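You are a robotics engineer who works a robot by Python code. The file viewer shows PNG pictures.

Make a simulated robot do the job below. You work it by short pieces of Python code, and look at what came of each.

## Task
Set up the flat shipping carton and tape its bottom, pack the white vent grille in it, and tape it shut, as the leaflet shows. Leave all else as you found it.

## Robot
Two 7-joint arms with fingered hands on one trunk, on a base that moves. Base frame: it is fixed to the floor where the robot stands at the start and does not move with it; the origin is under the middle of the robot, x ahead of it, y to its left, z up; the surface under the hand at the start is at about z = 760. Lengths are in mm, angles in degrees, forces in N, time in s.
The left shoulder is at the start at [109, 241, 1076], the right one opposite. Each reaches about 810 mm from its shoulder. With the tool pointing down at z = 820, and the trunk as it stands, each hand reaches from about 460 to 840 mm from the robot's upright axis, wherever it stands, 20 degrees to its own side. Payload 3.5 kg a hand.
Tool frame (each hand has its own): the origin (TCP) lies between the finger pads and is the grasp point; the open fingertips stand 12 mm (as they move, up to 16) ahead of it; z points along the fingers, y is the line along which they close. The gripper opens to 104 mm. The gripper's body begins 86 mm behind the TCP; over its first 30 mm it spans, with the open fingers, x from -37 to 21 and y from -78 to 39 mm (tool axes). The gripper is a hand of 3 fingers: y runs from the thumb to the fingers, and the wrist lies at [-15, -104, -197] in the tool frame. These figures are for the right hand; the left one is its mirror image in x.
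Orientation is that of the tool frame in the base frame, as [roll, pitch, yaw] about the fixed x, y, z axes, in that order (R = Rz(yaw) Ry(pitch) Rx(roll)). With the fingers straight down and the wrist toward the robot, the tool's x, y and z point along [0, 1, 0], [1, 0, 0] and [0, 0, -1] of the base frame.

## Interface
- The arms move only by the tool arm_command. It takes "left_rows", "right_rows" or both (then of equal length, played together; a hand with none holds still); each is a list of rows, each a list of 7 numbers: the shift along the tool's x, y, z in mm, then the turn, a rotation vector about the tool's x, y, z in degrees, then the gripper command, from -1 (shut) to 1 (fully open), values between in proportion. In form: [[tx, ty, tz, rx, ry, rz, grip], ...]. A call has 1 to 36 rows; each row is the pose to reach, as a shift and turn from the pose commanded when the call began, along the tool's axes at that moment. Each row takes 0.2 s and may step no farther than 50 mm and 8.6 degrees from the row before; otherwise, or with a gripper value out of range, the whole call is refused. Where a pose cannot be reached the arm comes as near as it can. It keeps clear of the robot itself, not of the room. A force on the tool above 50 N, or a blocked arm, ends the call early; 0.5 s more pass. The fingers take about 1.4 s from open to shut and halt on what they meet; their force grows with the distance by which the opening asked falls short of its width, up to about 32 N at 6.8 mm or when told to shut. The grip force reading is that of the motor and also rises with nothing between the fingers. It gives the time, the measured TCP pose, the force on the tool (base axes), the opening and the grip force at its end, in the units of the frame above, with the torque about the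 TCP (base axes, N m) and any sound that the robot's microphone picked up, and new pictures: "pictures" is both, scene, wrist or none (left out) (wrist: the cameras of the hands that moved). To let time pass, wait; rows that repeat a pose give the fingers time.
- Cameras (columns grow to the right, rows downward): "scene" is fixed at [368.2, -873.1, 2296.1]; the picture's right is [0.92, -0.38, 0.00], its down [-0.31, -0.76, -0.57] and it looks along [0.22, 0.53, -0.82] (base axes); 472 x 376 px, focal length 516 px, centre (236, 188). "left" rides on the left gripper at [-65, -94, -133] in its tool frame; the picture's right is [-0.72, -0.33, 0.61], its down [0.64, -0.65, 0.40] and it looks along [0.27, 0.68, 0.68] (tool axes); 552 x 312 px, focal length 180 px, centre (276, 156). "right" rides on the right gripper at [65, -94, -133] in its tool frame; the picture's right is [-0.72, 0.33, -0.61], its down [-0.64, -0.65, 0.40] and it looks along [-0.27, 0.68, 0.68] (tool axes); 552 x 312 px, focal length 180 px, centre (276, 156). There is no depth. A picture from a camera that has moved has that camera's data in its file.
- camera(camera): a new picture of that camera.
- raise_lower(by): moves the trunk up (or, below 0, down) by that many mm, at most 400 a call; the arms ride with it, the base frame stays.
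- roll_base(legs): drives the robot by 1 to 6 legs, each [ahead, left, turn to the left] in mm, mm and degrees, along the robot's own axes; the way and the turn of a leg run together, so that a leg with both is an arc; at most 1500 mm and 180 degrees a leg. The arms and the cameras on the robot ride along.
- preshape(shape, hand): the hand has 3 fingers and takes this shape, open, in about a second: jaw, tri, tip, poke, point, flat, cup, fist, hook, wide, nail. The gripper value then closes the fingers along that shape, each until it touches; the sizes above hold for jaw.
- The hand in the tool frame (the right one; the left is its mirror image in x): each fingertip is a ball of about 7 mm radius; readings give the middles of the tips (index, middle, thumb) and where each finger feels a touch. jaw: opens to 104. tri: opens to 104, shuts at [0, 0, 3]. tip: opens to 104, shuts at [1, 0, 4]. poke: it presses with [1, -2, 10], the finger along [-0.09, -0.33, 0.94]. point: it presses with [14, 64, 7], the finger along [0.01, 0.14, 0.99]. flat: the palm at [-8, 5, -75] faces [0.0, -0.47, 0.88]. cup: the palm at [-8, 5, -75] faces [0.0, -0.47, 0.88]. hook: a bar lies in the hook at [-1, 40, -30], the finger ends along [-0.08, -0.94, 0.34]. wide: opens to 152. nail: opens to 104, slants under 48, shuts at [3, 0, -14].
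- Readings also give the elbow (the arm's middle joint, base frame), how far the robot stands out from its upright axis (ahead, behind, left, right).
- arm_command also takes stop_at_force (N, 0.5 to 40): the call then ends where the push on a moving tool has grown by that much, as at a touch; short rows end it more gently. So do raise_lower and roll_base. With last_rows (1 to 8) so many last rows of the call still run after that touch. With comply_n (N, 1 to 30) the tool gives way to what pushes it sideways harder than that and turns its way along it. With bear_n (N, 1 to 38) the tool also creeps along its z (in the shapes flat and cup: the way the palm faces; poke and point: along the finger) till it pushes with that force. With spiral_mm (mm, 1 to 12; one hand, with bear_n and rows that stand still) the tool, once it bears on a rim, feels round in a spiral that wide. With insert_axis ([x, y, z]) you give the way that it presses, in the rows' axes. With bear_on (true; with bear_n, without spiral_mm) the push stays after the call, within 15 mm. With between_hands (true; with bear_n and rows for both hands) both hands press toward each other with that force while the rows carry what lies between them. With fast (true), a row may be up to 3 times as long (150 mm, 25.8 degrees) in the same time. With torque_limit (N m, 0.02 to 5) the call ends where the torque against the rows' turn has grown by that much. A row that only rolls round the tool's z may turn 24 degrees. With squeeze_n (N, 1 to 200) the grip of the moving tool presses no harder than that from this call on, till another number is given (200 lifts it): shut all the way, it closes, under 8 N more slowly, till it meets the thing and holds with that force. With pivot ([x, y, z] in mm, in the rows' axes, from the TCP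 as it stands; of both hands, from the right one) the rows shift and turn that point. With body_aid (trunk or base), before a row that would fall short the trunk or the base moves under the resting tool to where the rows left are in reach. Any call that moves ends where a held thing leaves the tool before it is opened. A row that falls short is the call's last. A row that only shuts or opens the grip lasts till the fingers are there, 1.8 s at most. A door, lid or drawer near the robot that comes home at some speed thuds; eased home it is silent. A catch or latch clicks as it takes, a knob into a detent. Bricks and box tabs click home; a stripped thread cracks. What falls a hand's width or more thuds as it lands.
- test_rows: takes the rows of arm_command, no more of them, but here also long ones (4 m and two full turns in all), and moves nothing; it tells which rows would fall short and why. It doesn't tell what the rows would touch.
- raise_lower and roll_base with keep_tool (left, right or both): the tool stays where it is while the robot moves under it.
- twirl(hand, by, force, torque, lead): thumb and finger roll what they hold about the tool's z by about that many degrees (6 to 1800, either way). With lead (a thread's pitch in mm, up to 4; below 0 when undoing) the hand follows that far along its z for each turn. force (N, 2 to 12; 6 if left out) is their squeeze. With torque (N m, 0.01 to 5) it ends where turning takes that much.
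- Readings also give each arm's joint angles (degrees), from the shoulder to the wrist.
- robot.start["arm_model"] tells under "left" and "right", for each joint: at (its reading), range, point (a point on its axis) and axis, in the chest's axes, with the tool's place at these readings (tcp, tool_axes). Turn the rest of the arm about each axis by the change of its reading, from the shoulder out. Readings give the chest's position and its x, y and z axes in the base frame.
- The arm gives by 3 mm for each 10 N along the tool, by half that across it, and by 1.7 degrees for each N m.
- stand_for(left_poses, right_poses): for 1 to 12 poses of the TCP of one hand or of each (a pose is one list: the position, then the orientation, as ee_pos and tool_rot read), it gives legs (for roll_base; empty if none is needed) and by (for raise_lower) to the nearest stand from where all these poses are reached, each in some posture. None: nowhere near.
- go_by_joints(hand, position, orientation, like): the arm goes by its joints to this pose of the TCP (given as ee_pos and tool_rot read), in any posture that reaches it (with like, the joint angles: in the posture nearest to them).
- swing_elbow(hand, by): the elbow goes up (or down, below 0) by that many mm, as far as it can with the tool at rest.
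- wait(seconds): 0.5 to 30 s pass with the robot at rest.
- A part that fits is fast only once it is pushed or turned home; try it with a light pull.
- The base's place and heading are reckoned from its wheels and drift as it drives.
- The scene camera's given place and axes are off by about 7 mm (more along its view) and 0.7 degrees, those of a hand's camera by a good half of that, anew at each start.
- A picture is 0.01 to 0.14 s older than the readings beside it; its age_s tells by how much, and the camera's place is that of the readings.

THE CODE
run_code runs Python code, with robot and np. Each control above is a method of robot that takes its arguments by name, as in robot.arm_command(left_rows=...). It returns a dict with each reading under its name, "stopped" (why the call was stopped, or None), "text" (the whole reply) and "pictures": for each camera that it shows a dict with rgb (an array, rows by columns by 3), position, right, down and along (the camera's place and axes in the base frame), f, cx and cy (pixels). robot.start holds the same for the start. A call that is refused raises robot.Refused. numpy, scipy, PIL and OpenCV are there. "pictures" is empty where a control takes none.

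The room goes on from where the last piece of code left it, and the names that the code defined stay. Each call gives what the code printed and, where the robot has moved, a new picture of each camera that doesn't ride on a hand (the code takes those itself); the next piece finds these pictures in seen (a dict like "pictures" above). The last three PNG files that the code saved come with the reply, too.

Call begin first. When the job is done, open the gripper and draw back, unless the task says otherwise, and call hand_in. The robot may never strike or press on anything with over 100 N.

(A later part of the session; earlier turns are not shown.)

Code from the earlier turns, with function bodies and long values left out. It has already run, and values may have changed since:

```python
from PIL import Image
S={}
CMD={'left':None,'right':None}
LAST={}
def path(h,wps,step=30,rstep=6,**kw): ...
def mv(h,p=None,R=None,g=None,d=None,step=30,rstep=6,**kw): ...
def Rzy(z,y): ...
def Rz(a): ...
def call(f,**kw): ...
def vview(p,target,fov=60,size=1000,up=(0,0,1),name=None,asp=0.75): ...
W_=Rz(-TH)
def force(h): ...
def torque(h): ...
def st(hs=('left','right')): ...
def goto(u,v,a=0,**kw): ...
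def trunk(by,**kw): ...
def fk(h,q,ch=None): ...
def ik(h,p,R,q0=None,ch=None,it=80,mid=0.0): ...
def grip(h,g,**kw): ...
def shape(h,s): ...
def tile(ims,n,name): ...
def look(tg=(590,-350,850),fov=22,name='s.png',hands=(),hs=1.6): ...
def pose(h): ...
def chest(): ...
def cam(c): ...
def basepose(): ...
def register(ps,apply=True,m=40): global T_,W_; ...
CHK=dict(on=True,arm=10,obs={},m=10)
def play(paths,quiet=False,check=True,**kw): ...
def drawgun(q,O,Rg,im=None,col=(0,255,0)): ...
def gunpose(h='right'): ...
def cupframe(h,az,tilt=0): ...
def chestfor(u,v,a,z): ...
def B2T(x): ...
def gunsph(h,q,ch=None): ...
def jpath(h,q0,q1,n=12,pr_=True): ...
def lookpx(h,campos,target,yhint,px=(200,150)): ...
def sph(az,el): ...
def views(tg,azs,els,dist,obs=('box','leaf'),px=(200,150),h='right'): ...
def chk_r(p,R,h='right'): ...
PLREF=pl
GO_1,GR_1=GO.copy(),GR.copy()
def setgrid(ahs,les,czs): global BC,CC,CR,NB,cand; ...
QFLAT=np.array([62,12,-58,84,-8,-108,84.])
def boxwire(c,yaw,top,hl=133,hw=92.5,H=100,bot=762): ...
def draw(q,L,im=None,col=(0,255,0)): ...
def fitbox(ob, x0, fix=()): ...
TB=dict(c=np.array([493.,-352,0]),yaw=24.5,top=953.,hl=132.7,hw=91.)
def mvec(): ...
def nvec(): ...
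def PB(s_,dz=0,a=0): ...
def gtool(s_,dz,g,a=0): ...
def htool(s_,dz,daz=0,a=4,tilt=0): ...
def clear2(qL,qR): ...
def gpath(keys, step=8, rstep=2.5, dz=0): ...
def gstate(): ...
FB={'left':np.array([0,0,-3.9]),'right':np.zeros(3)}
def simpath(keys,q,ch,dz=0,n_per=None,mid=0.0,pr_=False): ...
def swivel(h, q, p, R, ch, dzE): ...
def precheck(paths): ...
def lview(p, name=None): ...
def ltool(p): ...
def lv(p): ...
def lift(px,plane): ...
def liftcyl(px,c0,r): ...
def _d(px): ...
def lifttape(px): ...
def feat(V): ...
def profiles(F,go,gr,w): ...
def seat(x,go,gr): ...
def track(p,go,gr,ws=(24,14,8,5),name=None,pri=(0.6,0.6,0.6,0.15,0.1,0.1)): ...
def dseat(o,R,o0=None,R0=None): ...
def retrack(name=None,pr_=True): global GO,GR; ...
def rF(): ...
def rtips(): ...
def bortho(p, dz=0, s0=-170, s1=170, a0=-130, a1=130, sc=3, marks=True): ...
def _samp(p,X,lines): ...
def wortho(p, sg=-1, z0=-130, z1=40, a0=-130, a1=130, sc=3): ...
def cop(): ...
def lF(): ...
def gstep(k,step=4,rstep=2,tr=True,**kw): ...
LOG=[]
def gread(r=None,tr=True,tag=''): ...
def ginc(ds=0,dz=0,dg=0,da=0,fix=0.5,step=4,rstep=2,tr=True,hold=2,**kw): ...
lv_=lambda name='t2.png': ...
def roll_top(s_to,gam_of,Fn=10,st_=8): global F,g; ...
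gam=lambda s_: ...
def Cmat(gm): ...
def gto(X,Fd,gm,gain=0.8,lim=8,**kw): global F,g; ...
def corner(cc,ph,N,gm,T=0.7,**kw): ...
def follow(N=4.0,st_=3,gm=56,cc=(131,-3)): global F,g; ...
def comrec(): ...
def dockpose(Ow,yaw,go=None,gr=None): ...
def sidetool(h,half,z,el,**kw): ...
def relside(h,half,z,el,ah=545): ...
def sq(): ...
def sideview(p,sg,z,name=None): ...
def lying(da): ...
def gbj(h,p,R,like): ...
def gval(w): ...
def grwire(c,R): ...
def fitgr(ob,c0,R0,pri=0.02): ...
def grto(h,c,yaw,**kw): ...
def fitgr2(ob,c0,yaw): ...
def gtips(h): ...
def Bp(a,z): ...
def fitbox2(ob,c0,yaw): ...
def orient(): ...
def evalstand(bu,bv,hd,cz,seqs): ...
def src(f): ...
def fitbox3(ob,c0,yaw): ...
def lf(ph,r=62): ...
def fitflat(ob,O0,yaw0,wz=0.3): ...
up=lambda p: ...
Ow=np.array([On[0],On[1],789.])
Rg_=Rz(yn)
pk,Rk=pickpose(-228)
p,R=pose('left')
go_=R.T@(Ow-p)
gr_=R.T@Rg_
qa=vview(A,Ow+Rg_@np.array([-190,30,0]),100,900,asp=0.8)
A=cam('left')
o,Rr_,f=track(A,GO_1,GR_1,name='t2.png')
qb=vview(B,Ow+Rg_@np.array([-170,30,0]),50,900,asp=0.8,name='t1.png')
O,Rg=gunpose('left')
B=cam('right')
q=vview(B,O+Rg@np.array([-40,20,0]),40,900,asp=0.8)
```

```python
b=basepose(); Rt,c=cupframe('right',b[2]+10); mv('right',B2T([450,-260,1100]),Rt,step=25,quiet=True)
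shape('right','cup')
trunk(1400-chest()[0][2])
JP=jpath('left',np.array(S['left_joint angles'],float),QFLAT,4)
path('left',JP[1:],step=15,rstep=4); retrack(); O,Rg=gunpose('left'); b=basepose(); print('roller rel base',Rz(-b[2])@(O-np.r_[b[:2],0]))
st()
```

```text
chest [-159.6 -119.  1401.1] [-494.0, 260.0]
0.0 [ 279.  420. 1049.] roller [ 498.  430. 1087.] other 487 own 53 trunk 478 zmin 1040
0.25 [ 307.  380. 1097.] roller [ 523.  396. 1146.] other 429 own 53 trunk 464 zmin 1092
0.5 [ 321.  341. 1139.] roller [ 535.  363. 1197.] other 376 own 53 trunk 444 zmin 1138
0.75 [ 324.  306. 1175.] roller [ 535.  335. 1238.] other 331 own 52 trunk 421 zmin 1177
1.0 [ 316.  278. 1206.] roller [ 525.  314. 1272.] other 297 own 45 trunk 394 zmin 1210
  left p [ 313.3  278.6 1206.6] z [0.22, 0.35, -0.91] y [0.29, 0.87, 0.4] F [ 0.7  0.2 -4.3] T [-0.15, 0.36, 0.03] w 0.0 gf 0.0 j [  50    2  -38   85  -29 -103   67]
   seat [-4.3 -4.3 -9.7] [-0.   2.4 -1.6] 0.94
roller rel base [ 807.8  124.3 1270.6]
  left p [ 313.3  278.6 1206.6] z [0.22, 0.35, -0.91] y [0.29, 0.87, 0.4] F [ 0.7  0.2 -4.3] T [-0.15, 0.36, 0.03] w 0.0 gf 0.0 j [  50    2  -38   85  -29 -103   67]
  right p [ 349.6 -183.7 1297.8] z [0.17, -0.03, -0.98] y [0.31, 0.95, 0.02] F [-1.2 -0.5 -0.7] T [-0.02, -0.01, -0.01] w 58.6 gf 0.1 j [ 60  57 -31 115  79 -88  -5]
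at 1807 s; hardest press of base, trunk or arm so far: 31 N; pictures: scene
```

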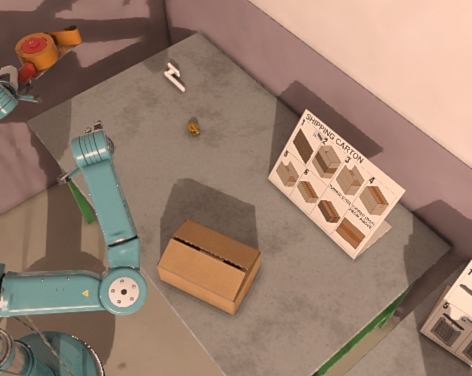

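```python
goto(-171,-130,-2); goto(-60,-545,-2); retrack()
b=basepose(); Rv=Rz(30)@Rzy([0.15,0,-1],[1,0,0.15])
mv('right',B2T([520,-120,1150]),Rv,step=25,quiet=True)
B=cam('right'); register([B],m=60); B=cam('right'); register([B],m=40,apply=False)
print(basepose())
VB=vview(B,(500,-350,860),60,1000); Image.fromarray(draw(VB,boxwire((500,-350),25,864,132.7,91,102))).save('t1.png'); Image.fromarray(up(B)).save('t2.png')
```

```text
base [-175.3 -129.4   -3. ]
base [ -51.8 -553.4   -2.6]
   seat [ -4.   -4.1 -10.2] [ 0.2  2.6 -1.6] 0.93
register n [47] shift [-1.61, 7.68, 2.01] sd [0.68, 2.68, 0.15] med px 0.11
register n [52] shift [-0.31, 0.29, -0.04] sd [0.55, 2.29, 0.13] med px 0.09
[ -53.3 -545.6   -0.6]
at 1817 s; hardest press of base, trunk or arm so far: 31 N; pictures: scene, t1.png, t2.png
```

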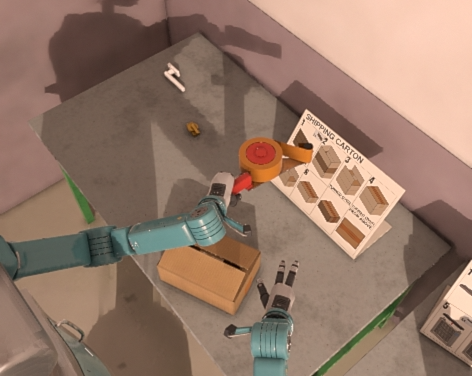

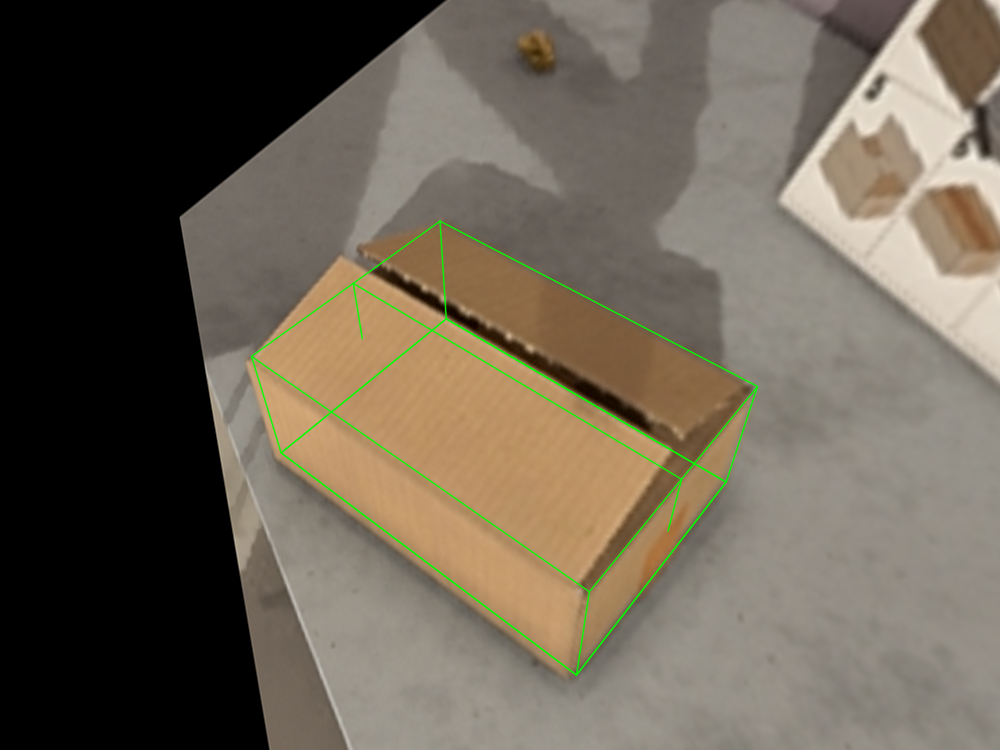

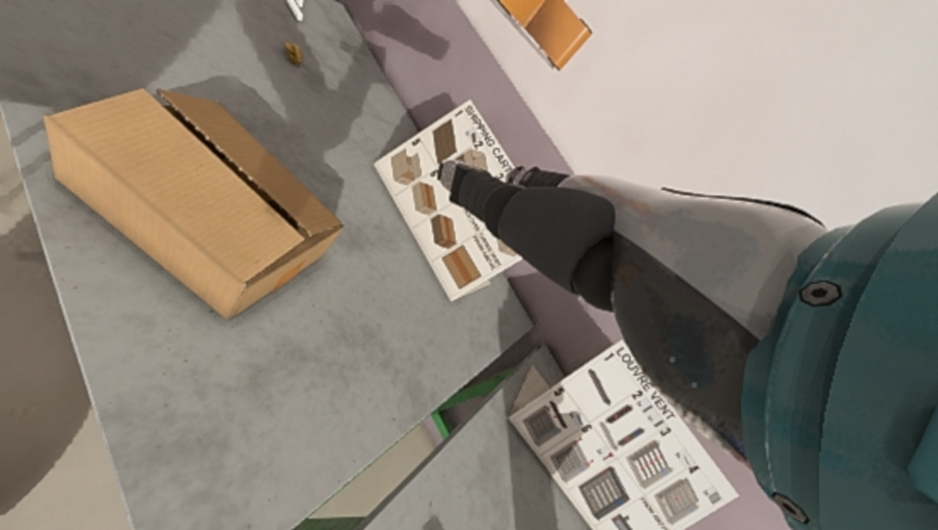

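```python
hw,hl=91,132.7
ob=[(VB,(-hw,hl,2),(246,363)),(VB,(-hw,-hl,2),(581,591)),(VB,(hw,-hl,2),(757,386)),(VB,(-hw,-hl,-98),(570,679)),(VB,(-hw,hl,-98),(278,459)),(VB,(hw,-hl,-98),(724,485))]
c_,y_=fitbox3(ob,np.array([500,-350.]),25); print(c_,y_)
TB['c']=np.r_[c_,0]; TB['yaw']=float(y_); TB['top']=865.
import time
q0=np.array([92,26,-70,93,48,-80,-71.])
for cz in (1432,1342,1300): c,C=chestfor(0,0,0,cz); print(cz,np.round(c),np.round(C[:,2],3))
K1=[(-40,12,5),(-125,12,-5),(-145,0,-15),(-145,-55,-15),(-170,-55,-15)]
K2=[(-40,12,5),(0,12,10),(50,12,22),(75,12,27),(100,12,36),(125,12,46),(145,-5,56),(150,-66,56),(150,-66,40),(200,-66,40)]
t0=time.time()
for ah,le,dy in ((468,211,26.5),(490,211,26.5),(490,180,26.5),(510,211,26.5)):
  hd=TB['yaw']-dy; bp=TB['c']-Rz(hd)@[ah,le,0]
  for cz in (1342,1370):
    ch=chestfor(bp[0],bp[1],hd,cz); qs,_,_=ik('left',*gtool(-40,12,5),q0,ch)
    for ez in (1320,1360):
        q=swivel('left',qs,*gtool(-40,12,5),ch,ez-fk('left',qs,ch)[2][3][2])
        m1,e1,o1=simpath(K1,q,ch); m2,e2_,o2=simpath(K2,q,ch)
        print((ah,le,dy),np.round(bp[:2]),cz,round(fk('left',q,ch)[2][3][2]),'first',round(m1),round(e1),'second',round(m2),round(e2_),'j5',np.round(np.array(o2)[:,4]),'j6',np.round(np.array(o2)[:,5]))
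print(time.time()-t0)
```

```text
[ 0.4 -1.5  1.7  4.1 -2.6  3.2  1.1 -0.2 -1.1 -2.5 -0.9 -0.4  0.1] [-3.6 -1.1 -0.   0.3]
[ 496.4 -351.1] 24.993418373316512
1432 [  15.    0. 1432.] [0. 0. 1.]
1342 [  15.    0. 1342.] [0. 0. 1.]
1300 [  15.    0. 1300.] [0. 0. 1.]
(468, 211, 26.5) [  23. -550.] 1342 1320 first 14 0 second 24 0 j5 [ 20. -12. -31. -28. -23. -18. -22. -28. -26.] j6 [-29.  -7.   6.  27.  48.  69.  81.  50.  59.]
(468, 211, 26.5) [  23. -550.] 1342 1360 first 10 0 second 23 0 j5 [ 11. -25. -61. -51. -41. -34. -36. -45. -42.] j6 [-27.  -7.  10.  34.  54.  73.  84.  56.  64.]
(468, 211, 26.5) [  23. -550.] 1370 1320 first 12 0 second 27 0 j5 [ 16. -19. -30. -25. -20. -16. -22. -25. -23.] j6 [-28.  -6.   8.  28.  50.  73.  88.  52.  61.]
(468, 211, 26.5) [  23. -550.] 1370 1360 first 9 0 second 25 0 j5 [  6. -37. -58. -48. -38. -32. -35. -42. -39.] j6 [-27.  -7.  12.  35.  55.  76.  90.  58.  66.]
(490, 211, 26.5) [   1. -549.] 1342 1320 first 7 0 second 29 0 j5 [24.  1. -4.  7.  9.  7. -1.  0.  2.] j6 [-27.  -5.   6.  24.  45.  67.  79.  46.  55.]
(490, 211, 26.5) [   1. -549.] 1342 1360 first 5 0 second 24 0 j5 [ 14. -15. -23. -15. -11.  -9. -14. -17. -15.] j6 [-24.  -6.   6.  25.  45.  67.  80.  47.  56.]
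(490, 211, 26.5) [   1. -549.] 1370 1320 first 6 12 second 23 0 j5 [20. -5. -9. -1.  2.  1. -8. -5. -4.] j6 [-26.  -4.   7.  26.  47.  71.  89.  49.  59.]
(490, 211, 26.5) [   1. -549.] 1370 1360 first 5 12 second 23 0 j5 [  9. -23. -29. -22. -17. -14. -21. -22. -20.] j6 [-24.  -5.   8.  28.  48.  72.  90.  51.  60.]
(490, 180, 26.5) [   2. -518.] 1342 1319 first 2 10 second 27 0 j5 [ 21.  -4. -27. -25. -21. -17. -20. -26. -24.] j6 [-31. -12.  -1.  20.  41.  62.  73.  43.  52.]
(490, 180, 26.5) [   2. -518.] 1342 1360 first 2 10 second 24 0 j5 [ 13. -16. -52. -47. -39. -31. -33. -43. -40.] j6 [-29. -12.  -1.  25.  46.  66.  76.  49.  57.]
(490, 180, 26.5) [   2. -518.] 1370 1320 first 2 18 second 30 0 j5 [ 17. -10. -27. -24. -19. -15. -19. -24. -22.] j6 [-30. -10.   1.  22.  43.  66.  79.  46.  54.]
(490, 180, 26.5) [   2. -518.] 1370 1359 first 2 18 second 28 0 j5 [  9. -24. -53. -46. -37. -30. -33. -41. -38.] j6 [-29. -11.   2.  27.  48.  69.  81.  51.  59.]
(510, 211, 26.5) [ -19. -549.] 1342 1320 first 2 27 second 33 0 j5 [28. 11.  9. 27. 31. 25. 17. 20. 20.] j6 [-25.  -4.   6.  26.  49.  70.  81.  48.  57.]
(510, 211, 26.5) [ -19. -549.] 1342 1360 first 2 29 second 24 0 j5 [17. -6. -8.  8. 13.  9.  1.  3.  4.] j6 [-22.  -4.   6.  24.  45.  67.  80.  46.  55.]
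(510, 211, 26.5) [ -19. -549.] 1370 1319 first 5 41 second 9 2 j5 [25.  7.  6. 17. 21. 16.  5. 11. 11.] j6 [-24.  -3.   8.  27.  49.  72.  94.  50.  59.]
(510, 211, 26.5) [ -19. -549.] 1370 1360 first 4 42 second 9 2 j5 [ 13. -13. -14.  -4.   1.  -1. -11.  -7.  -6.] j6 [-21.  -3.   8.  26.  47.  71.  94.  50.  59.]
2.8155171871185303
at 1817 s; hardest press of base, trunk or arm so far: 31 N; pictures: none, as the robot has not moved
```

```python
hd=TB['yaw']-26.5; bp=TB['c']-Rz(hd)@[468,211,0]; goto(bp[0],bp[1],hd)
B=cam('right'); register([B],m=60); print(basepose())
B1=cam('right')
mv('right',B2T([400,-60,1080]),Rz(15)@Rzy([0.1,0,-1],[1,0,0.1]),step=25,quiet=True); B2=cam('right'); st(['right'])
V1=vview(B1,PB(0,-10),70,900,asp=0.9); V2=vview(B2,PB(0,-10),85,900,asp=0.9); L=boxwire(TB['c'],TB['yaw'],864,132.7,91,102)
tile([draw(V1,L),draw(V2,L)],2,'t1.png'); tile([V1['rgb'],V2['rgb']],2,'t2.png')
```

```text
base [  22.  -554.1   -1.5]
register n [63] shift [-3.28, -0.37, -0.21] sd [0.46, 1.76, 0.11] med px 0.06
[  18.7 -554.4   -1.7]
  right p [ 417.3 -624.7 1079.6] z [0.09, 0.02, -1.0] y [0.96, 0.26, 0.1] F [-0.2 -0.2 -0.1] T [0.03, -0.02, -0.01] w 58.6 gf 0.1 j [ 31  26 -55 126  11 -88  47]
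at 1822 s; hardest press of base, trunk or arm so far: 31 N; pictures: scene, t1.png, t2.png
```

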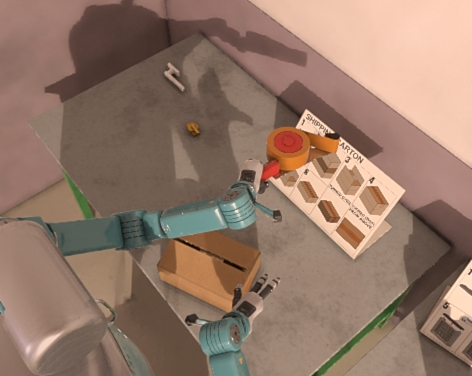

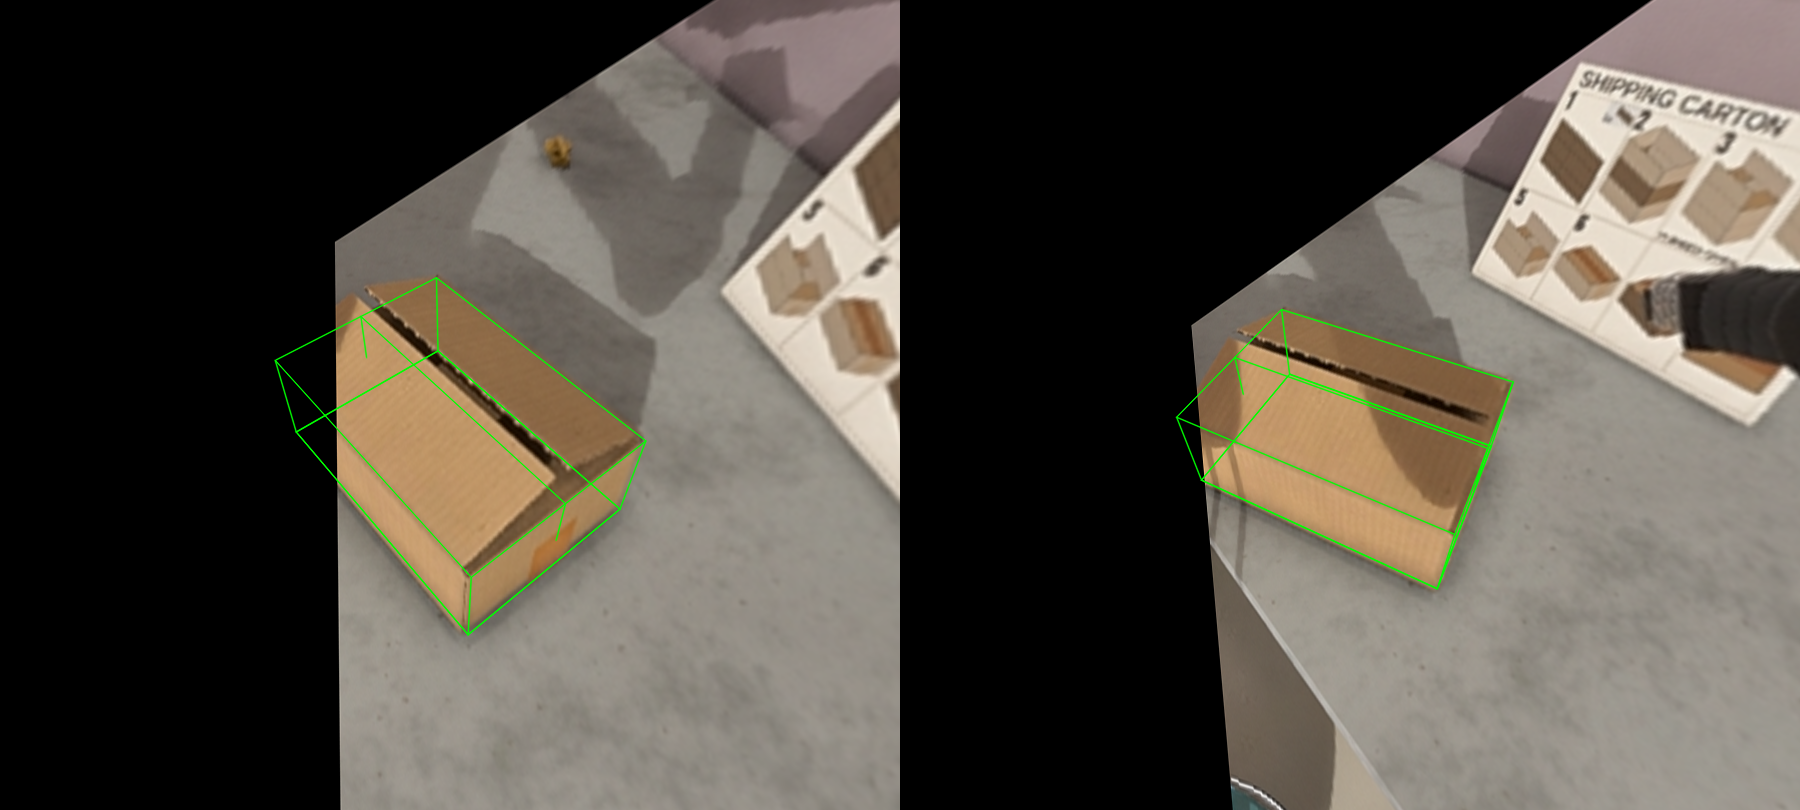

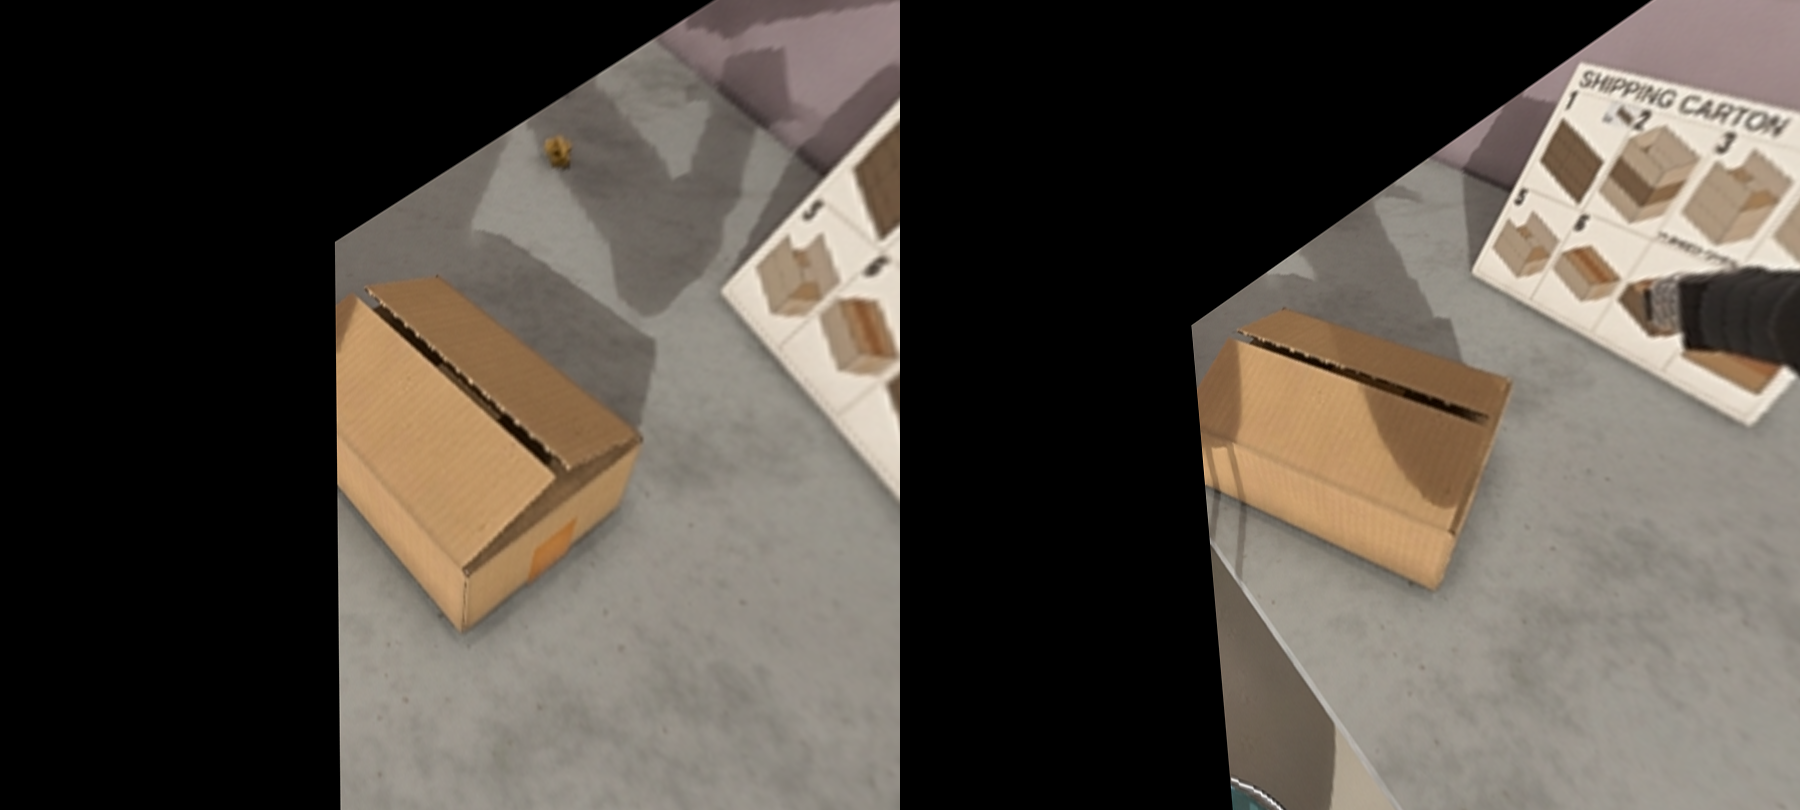

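```python
ob=[(V1,(hw,hl,2),(437,277)),(V1,(hw,-hl,2),(642,438)),(V1,(-hw,-hl,2),(464,572)),(V1,(-hw,-hl,-98),(463,632)),(V1,(hw,-hl,-98),(618,507)),
    (V2,(hw,hl,2),(384,309)),(V2,(hw,-hl,2),(611,379)),(V2,(-hw,-hl,2),(551,534)),(V2,(-hw,-hl,-98),(536,591))]
c_,y_=fitbox3(ob,TB['c'][:2],TB['yaw']); print(c_,y_); TB['c']=np.r_[c_,0]; TB['yaw']=float(y_)
b=basepose(); Rt,c=cupframe('right',b[2]+10); mv('right',B2T([450,-280,1130]),Rt,step=25)
JP=jpath('left',np.array(S['left_joint angles'],float),np.array([92,26,-70,93,48,-80,-71.]),8)
print(S['left_joint angles'])
```

```text
[-0.8 -0.8  0.9  2.   1.8  2.5  0.6 -0.3 -0.1  0.3 -3.3 -1.   0.3  2.8 -0.8  0.  -2.4 -3.4  1.2] [-1.2  1.6 -0.6  2.5]
[ 495.3 -349.5] 24.42335524062797
  right p [ 459.  -845.6 1129.4] z [0.14, -0.1, -0.99] y [0.69, 0.73, 0.03] F [0.5 0.5 0.9] T [0.03, -0.01, -0.01] w 58.6 gf 0.1 j [ 39  66 -42 115  69 -57 -11]
0.0 [ 625. -395. 1202.] roller [ 831. -454. 1257.] other 331 own 47 trunk 396 zmin 1200
0.12 [ 633. -408. 1227.] roller [ 818. -530. 1240.] other 331 own 49 trunk 406 zmin 1209
0.25 [ 639. -417. 1252.] roller [ 782. -583. 1216.] other 279 own 52 trunk 415 zmin 1189
0.38 [ 643. -423. 1277.] roller [ 733. -606. 1189.] other 223 own 52 trunk 421 zmin 1162
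0.5 [ 645. -427. 1301.] roller [ 682. -597. 1164.] other 191 own 52 trunk 424 zmin 1137
0.62 [ 647. -429. 1324.] roller [ 636. -563. 1147.] other 196 own 52 trunk 425 zmin 1120
0.75 [ 648. -432. 1346.] roller [ 603. -511. 1143.] other 230 own 52 trunk 423 zmin 1116
0.88 [ 647. -435. 1364.] roller [ 585. -451. 1152.] other 247 own 52 trunk 417 zmin 1125
1.0 [ 644. -439. 1380.] roller [ 581. -393. 1173.] other 270 own 52 trunk 407 zmin 1146
[51.0, 1.6, -37.3, 83.4, -28.4, -103.5, 65.8]
at 1826 s; hardest press of base, trunk or arm so far: 31 N; pictures: scene
```

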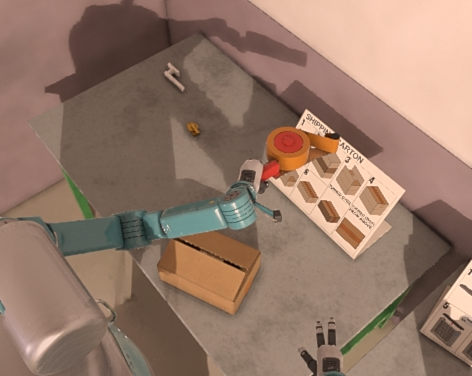

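```python
print(S['left_elbow'])
call('swing_elbow',hand='left',by=60); CMD['left']=None; print(S['left_elbow'],S['left_joint angles'])
JP=jpath('left',np.array(S['left_joint angles'],float),np.array([92,26,-70,93,48,-80,-71.]),8,False)
for i in range(1,9,2):
    path('left',JP[i:i+2],step=20,rstep=5,quiet=True); print(np.round(S['left_joint angles']),S['left_elbow'],force('left'))
retrack(); print(gstate()[0])
```

```text
[386.4, -265.9, 1219.3]
[402.7, -207.4, 1280.6] [65.4, 13.8, -62.2, 83.3, -1.2, -108.6, 86.3]
[  74.   18.  -67.   86.   13. -101.   49.] [412.9, -182.1, 1318.3] [ 0.4 -0.3 -4.4]
[ 83.  22. -73.  89.  27. -92.  12.] [409.5, -164.7, 1368.5] [-0.6 -0.1 -4.8]
[ 92.  25. -78.  92.  41. -83. -25.] [403.0, -150.6, 1409.0] [ 1.   0.6 -4.4]
[100.  28. -81.  94.  52. -74. -65.] [394.2, -133.8, 1444.0] [ 0.  -0.3 -4.1]
   seat [ -4.8  -5.1 -11.4] [ 0.2  3.  -1.6] 0.95
[-71.9 309.5  -4.9  64.5]
at 1837 s; hardest press of base, trunk or arm so far: 31 N; pictures: scene
```

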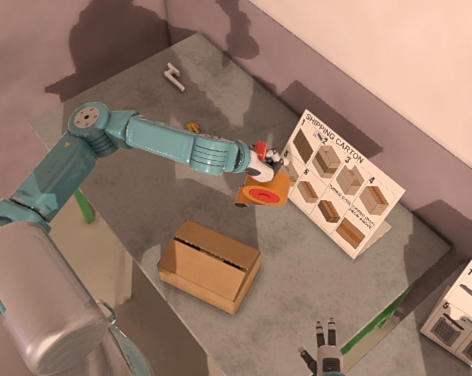

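```python
trunk(1452-chest()[0][2])
play({'left':gpath([(-40,12,5)],20,4,110)},quiet=True); print(np.round(S['left_joint angles']),S['left_elbow'])
call('swing_elbow',hand='left',by=1430-S['left_elbow'][2]); CMD['left']=None; print(S['left_elbow'],S['left_joint angles'])
play({'left':gpath([(-125,12,-5),(-150,110,-8)],15,3,110)},quiet=True)
trunk(1342-chest()[0][2]); retrack(); print(gstate()[0],S['left_joint angles'],S['left_elbow'])
BOXOBS=CHK['obs'].pop('box',None)
play({'left':gpath([(-170,130,-12)],20,4)},quiet=True)
call('wait',seconds=1); FB['left']=W_@np.array(S['left_mean force']); FB['right']=W_@np.array(S['right_mean force']); print(FB)
path('right',[htool(-130,110,-10,-190),htool(-20,90,-15,-130),htool(40,65,-15,4)],step=25)
print(rtips()); s=look(PB(0),26,hands=('left','right'))
```

```text
chest [  47.2 -563.2 1451.4] [-547.0, 207.0]
[ 57.  46. -70. 108.  37. -47. -70.] [294.8, -73.0, 1333.7]
[323.1, -66.8, 1423.4] [85.6, 46.5, -106.5, 107.9, 30.7, -35.0, -43.6]
chest [  57.8 -562.2 1343.6] [-436.0, 318.0]
   seat [ -4.6  -4.8 -13.4] [-0.   3.5 -1.7] 0.95
[-149.7  109.5   -8.     4.3] [83.9, 14.1, -79.6, 79.1, 51.8, -65.2, -73.9] [432.3, -201.6, 1305.0]
{'left': array([-0.2,  0.2, -3.9]), 'right': array([-0.3,  0.2, -0.1])}
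  right p [ 456.1 -388.8  908.3] z [0.14, -0.1, -0.98] y [0.66, 0.75, 0.02] F [0.1 0.2 0.3] T [0.01, -0.0, 0.0] w 58.6 gf 0.2 j [ 44 -12 -73  63  12 -56  22]
[[42.0, 69.0, 29.0], [19.0, 71.0, 50.0], [50.0, 69.0, -41.0]]
at 1855 s; hardest press of base, trunk or arm so far: 31 N; pictures: scene, s.png, h.png
```

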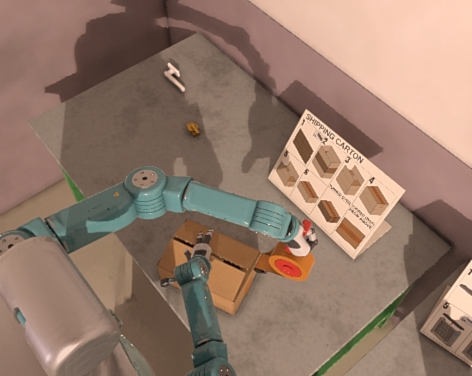

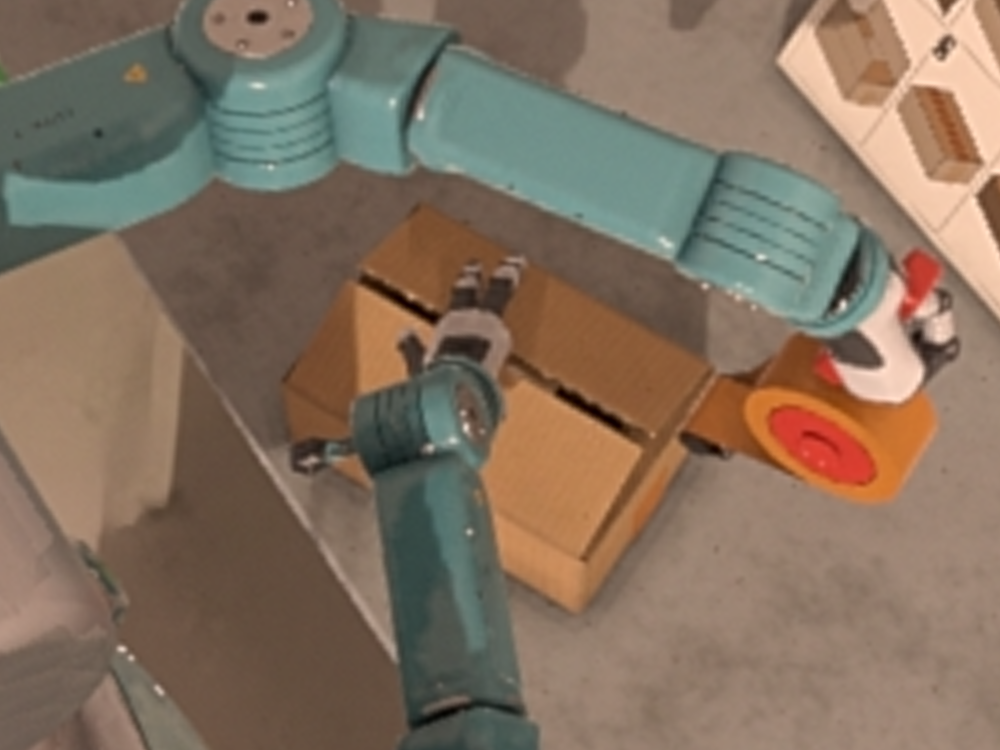

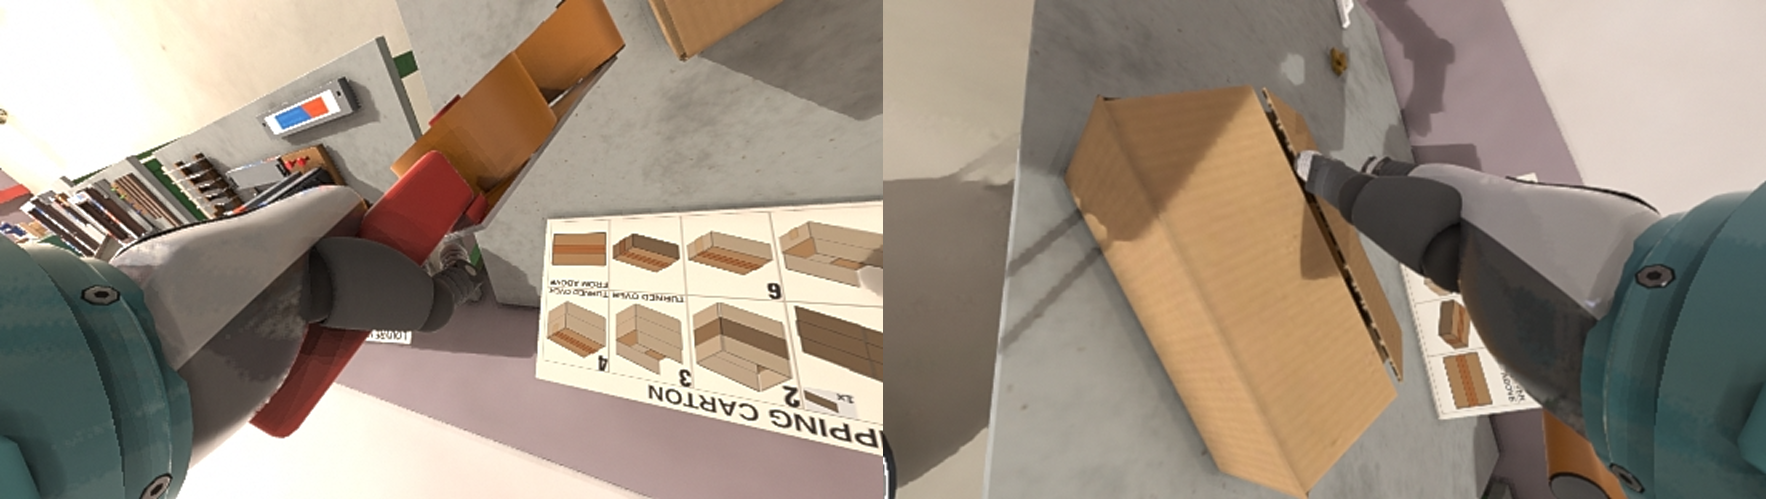

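```python
for dz in (45,30,20,12,6,1,-3,-6,-9,-12,-14):
    mv('right',*htool(40,dz,-15,2,5 if dz<10 else 2),step=6 if dz>5 else 3,quiet=True,stop_at_force=22); print(dz,rF(),rtips())
    if rF()[1]>17: break
HDZ=dz; print(cop())
B=cam('right'); s=look(PB(0),20); Image.fromarray(bortho(B)).save('t1.png')
```

```text
45 [-0.7  0.3  0.1] [[41.0, 47.0, 28.0], [18.0, 49.0, 49.0], [49.0, 49.0, -42.0]]
30 [-0.7 -0.6  0.4] [[42.0, 33.0, 27.0], [19.0, 34.0, 48.0], [50.0, 35.0, -43.0]]
20 [-1.3  2.5 -0.4] [[42.0, 24.0, 27.0], [19.0, 25.0, 48.0], [50.0, 25.0, -42.0]]
12 [-0.3  3.5 -1.1] [[41.0, 20.0, 27.0], [17.0, 20.0, 49.0], [49.0, 21.0, -40.0]]
6 [-1.   5.4 -1.2] [[42.0, 9.0, 26.0], [19.0, 9.0, 48.0], [50.0, 15.0, -40.0]]
1 [-1.3  8.3  0.6] [[42.0, 8.0, 28.0], [19.0, 7.0, 50.0], [50.0, 12.0, -39.0]]
-3 [-2.4  7.7 -1.3] [[42.0, 7.0, 28.0], [21.0, 6.0, 51.0], [50.0, 11.0, -38.0]]
-6 [-3.  11.1 -0.7] [[42.0, 3.0, 27.0], [20.0, 3.0, 50.0], [51.0, 8.0, -41.0]]
-9 [-4.6 16.  -2.5] [[43.0, 4.0, 28.0], [21.0, 3.0, 50.0], [52.0, 9.0, -40.0]]
-12 [-5.4 20.6 -5.8] [[42.0, 5.0, 30.0], [20.0, 4.0, 52.0], [51.0, 9.0, -39.0]]
(array([46., -9.]), array([-4.4, 20.6, -4.5]))
at 1865 s; hardest press of base, trunk or arm so far: 31 N; pictures: scene, s.png, t1.png
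```

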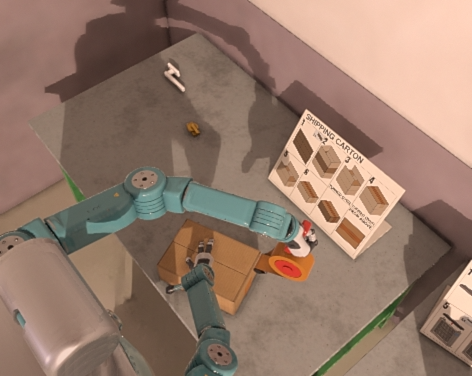

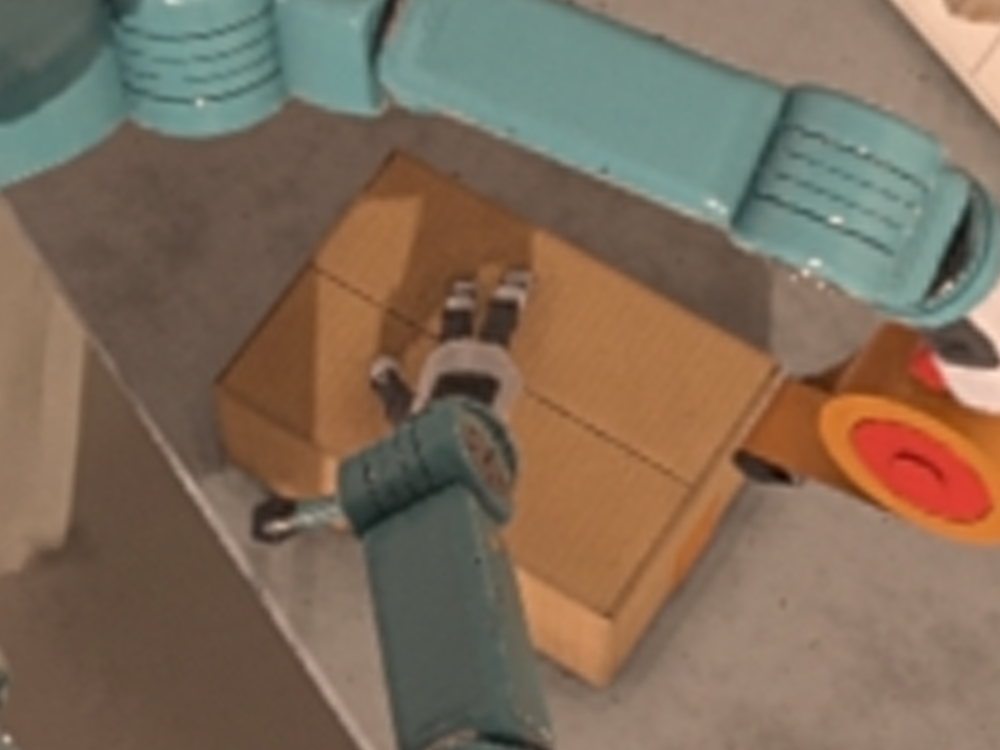

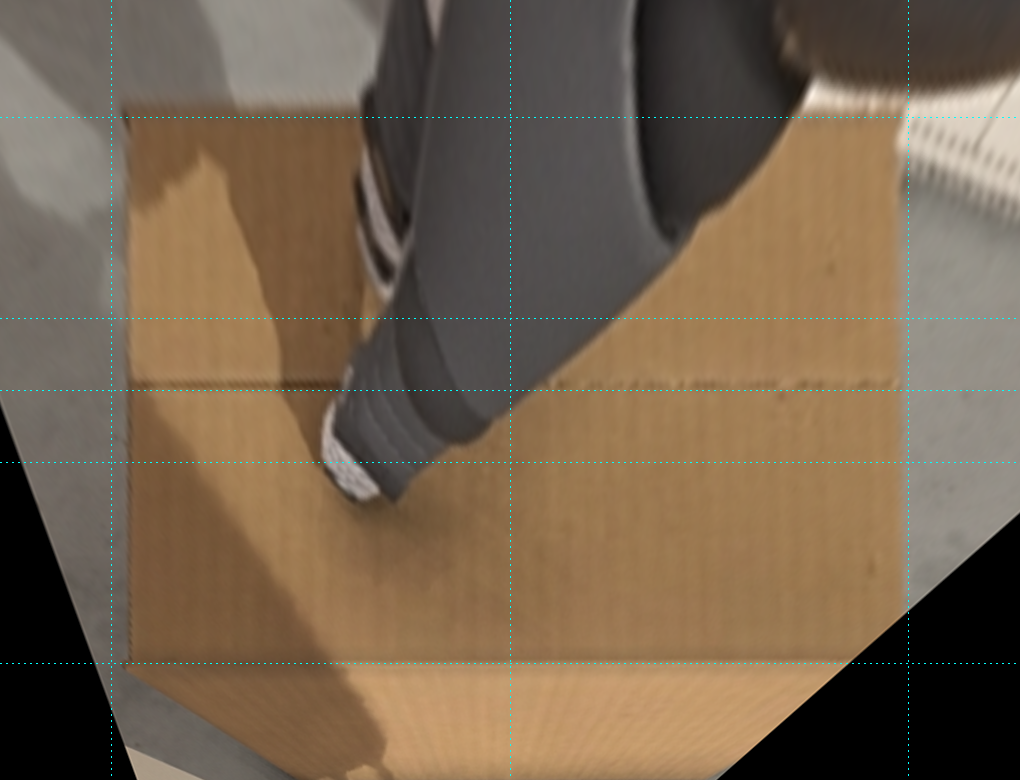

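```python
TB['c']=TB['c']+2*nvec()-1.0*mvec()
mv('right',*htool(39,-12,-15,-2,5),step=2,quiet=True); print(cop())
play({'left':gpath([(-172,60,-15),(-170,-50,-15)],15,3)},quiet=True,stop_at_force=4); retrack(); print([np.round(x,1) for x in gstate()],np.round(S['left_joint angles']),rF())
B=cam('right'); s=cam('scene')
O,Rg=gunpose('left'); Vl=vview(LAST['left'],O,60,900,up=-mvec(),asp=1)
Image.fromarray(draw(Vl,boxwire(TB['c'],TB['yaw'],TB['top'],TB['hl'],TB['hw'],102))).save('t2.png')
q=vview(s,PB(-133,-30),12,1000); Image.fromarray(draw(q,boxwire(TB['c'],TB['yaw'],TB['top'],TB['hl'],TB['hw'],102),drawgun(q,O,Rg,col=(255,255,0)))).save('s.png')
```

```text
(array([48., -5.]), array([-0.7, 18.1, -1.1]))
   seat [ -4.5  -4.8 -14.2] [ 0.1  3.7 -1.7] 0.98
[array([-169.5,  -49.1,  -15. ,   -3.1]), array([-0.6, -0.8, -0.1])] [ 71.  -5. -86.  44.  46. -49. -83.] [-0.3 17.6 -2.7]
at 1875 s; hardest press of base, trunk or arm so far: 31 N; pictures: scene, t2.png, s.png
```

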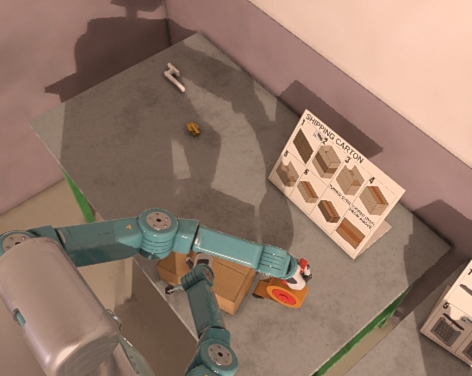

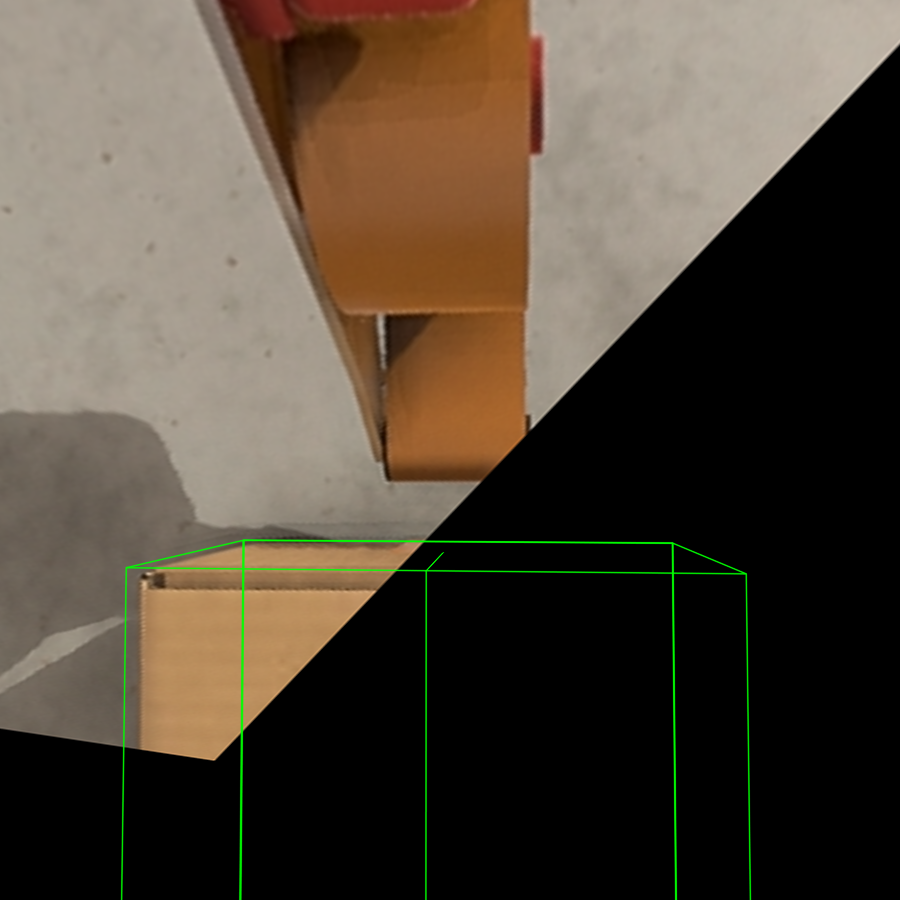

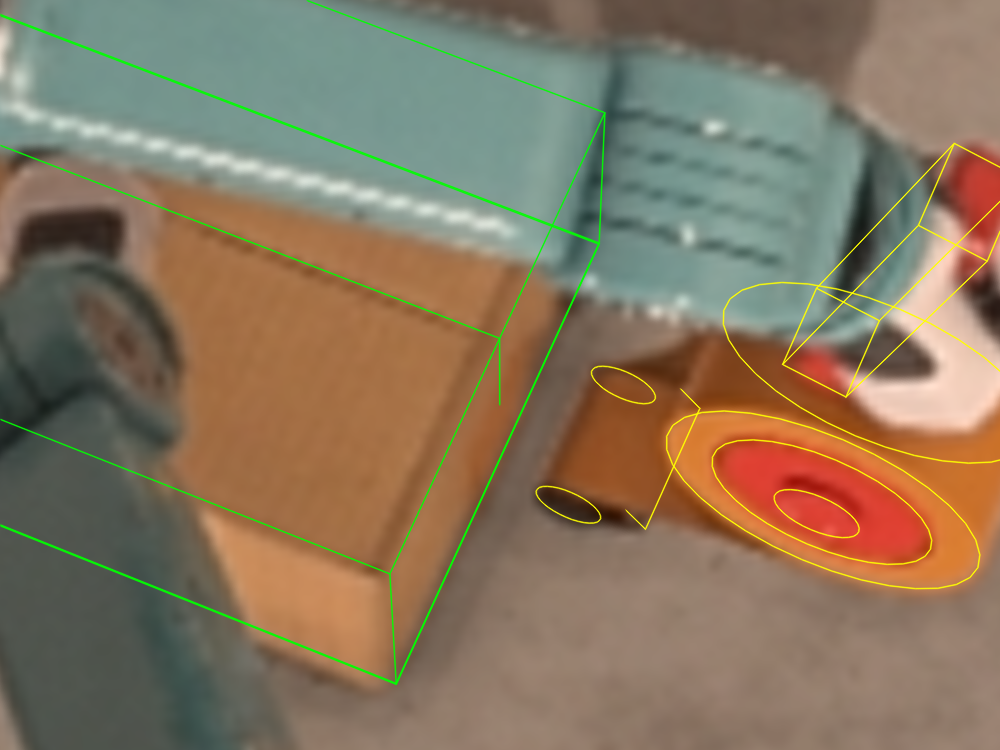

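```python
TB['c']=TB['c']-2.5*nvec(); LOG0=LOG; LOG=[]
g,F=gstep((-157,-49,-15)); FB['left']=W_@np.array(S['left_mean force']); print(FB)
g,F=ginc(3,np.clip(-49-g[1],-2,2),0,fix=0.8)
for i in range(9):
    g,F=ginc(3,np.clip(-49-g[1],-2,2)*0.5,0,stop_at_force=6)
    if F[0]<-3.6: break
lv_(); look(PB(-133),14);
```

```text
[-157, -49, -15] at [-158.1  -48.7  -15.    -4.3] F [-0.1 -0.1  0.5] T [-0.13, -0.24, 0.0] R [ 1.  19.5 -3.5] seat [ 0.1  3.7 -1.8] 
{'left': array([ 0.3,  0.3, -4. ]), 'right': array([-0.3,  0.2, -0.1])}
3,-0,0 at [-155.6, -49.3, -15.0, -0.9] ry -0.1 0.1 F [-0.0, -0.2, -0.5] T -0.12 R [0.7, 18.5, -3.0] seat [0.1, 3.7, -1.8] 0.95 j [44.0, -51.0] 
3,0,0 at [-150.5, -48.4, -14.9, -0.6] ry 0.0 0.2 F [-0.4, -0.2, -0.2] T -0.14 R [-0.3, 16.6, -3.5] seat [0.0, 3.8, -1.7] 0.96 j [44.0, -52.0] 
3,-0,0 at [-148.6, -47.6, -14.9, -1.2] ry -0.1 -0.4 F [-0.3, -0.1, -0.3] T -0.1 R [0.5, 19.3, -2.9] seat [-0.0, 3.7, -1.7] 0.98 j [44.0, -52.0] 
3,-1,0 at [-144.8, -49.0, -14.9, 2.0] ry -0.0 -0.4 F [-0.4, -0.1, -0.4] T -0.09 R [-0.1, 19.1, -3.6] seat [0.0, 3.8, -1.7] 0.98 j [44.0, -52.0] 
3,-0,0 at [-144.5, -50.5, -14.1, -0.9] ry -0.0 0.3 F [-1.4, -0.1, -0.5] T -0.37 R [1.0, 21.1, -3.4] seat [0.0, 3.8, -1.4] 0.98 j [44.0, -51.0] 
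3,1,0 at [-144.5, -51.6, -13.6, -0.9] ry -0.0 0.4 F [-2.9, 0.1, -0.5] T -0.58 R [-0.1, 18.4, -4.3] seat [0.0, 3.8, -1.2] 0.96 j [44.0, -51.0] 
   >> heard: rip
3,1,0 at [-145.0, -50.1, -12.8, -0.5] ry -0.2 -0.1 F [-3.8, 0.2, -0.7] T -0.78 R [0.9, 19.5, -4.8] seat [0.2, 3.7, -1.0] 0.98 j [44.0, -51.0] ['heard: rip']
at 1885 s; hardest press of base, trunk or arm so far: 31 N; pictures: scene, t2.png, s.png
```

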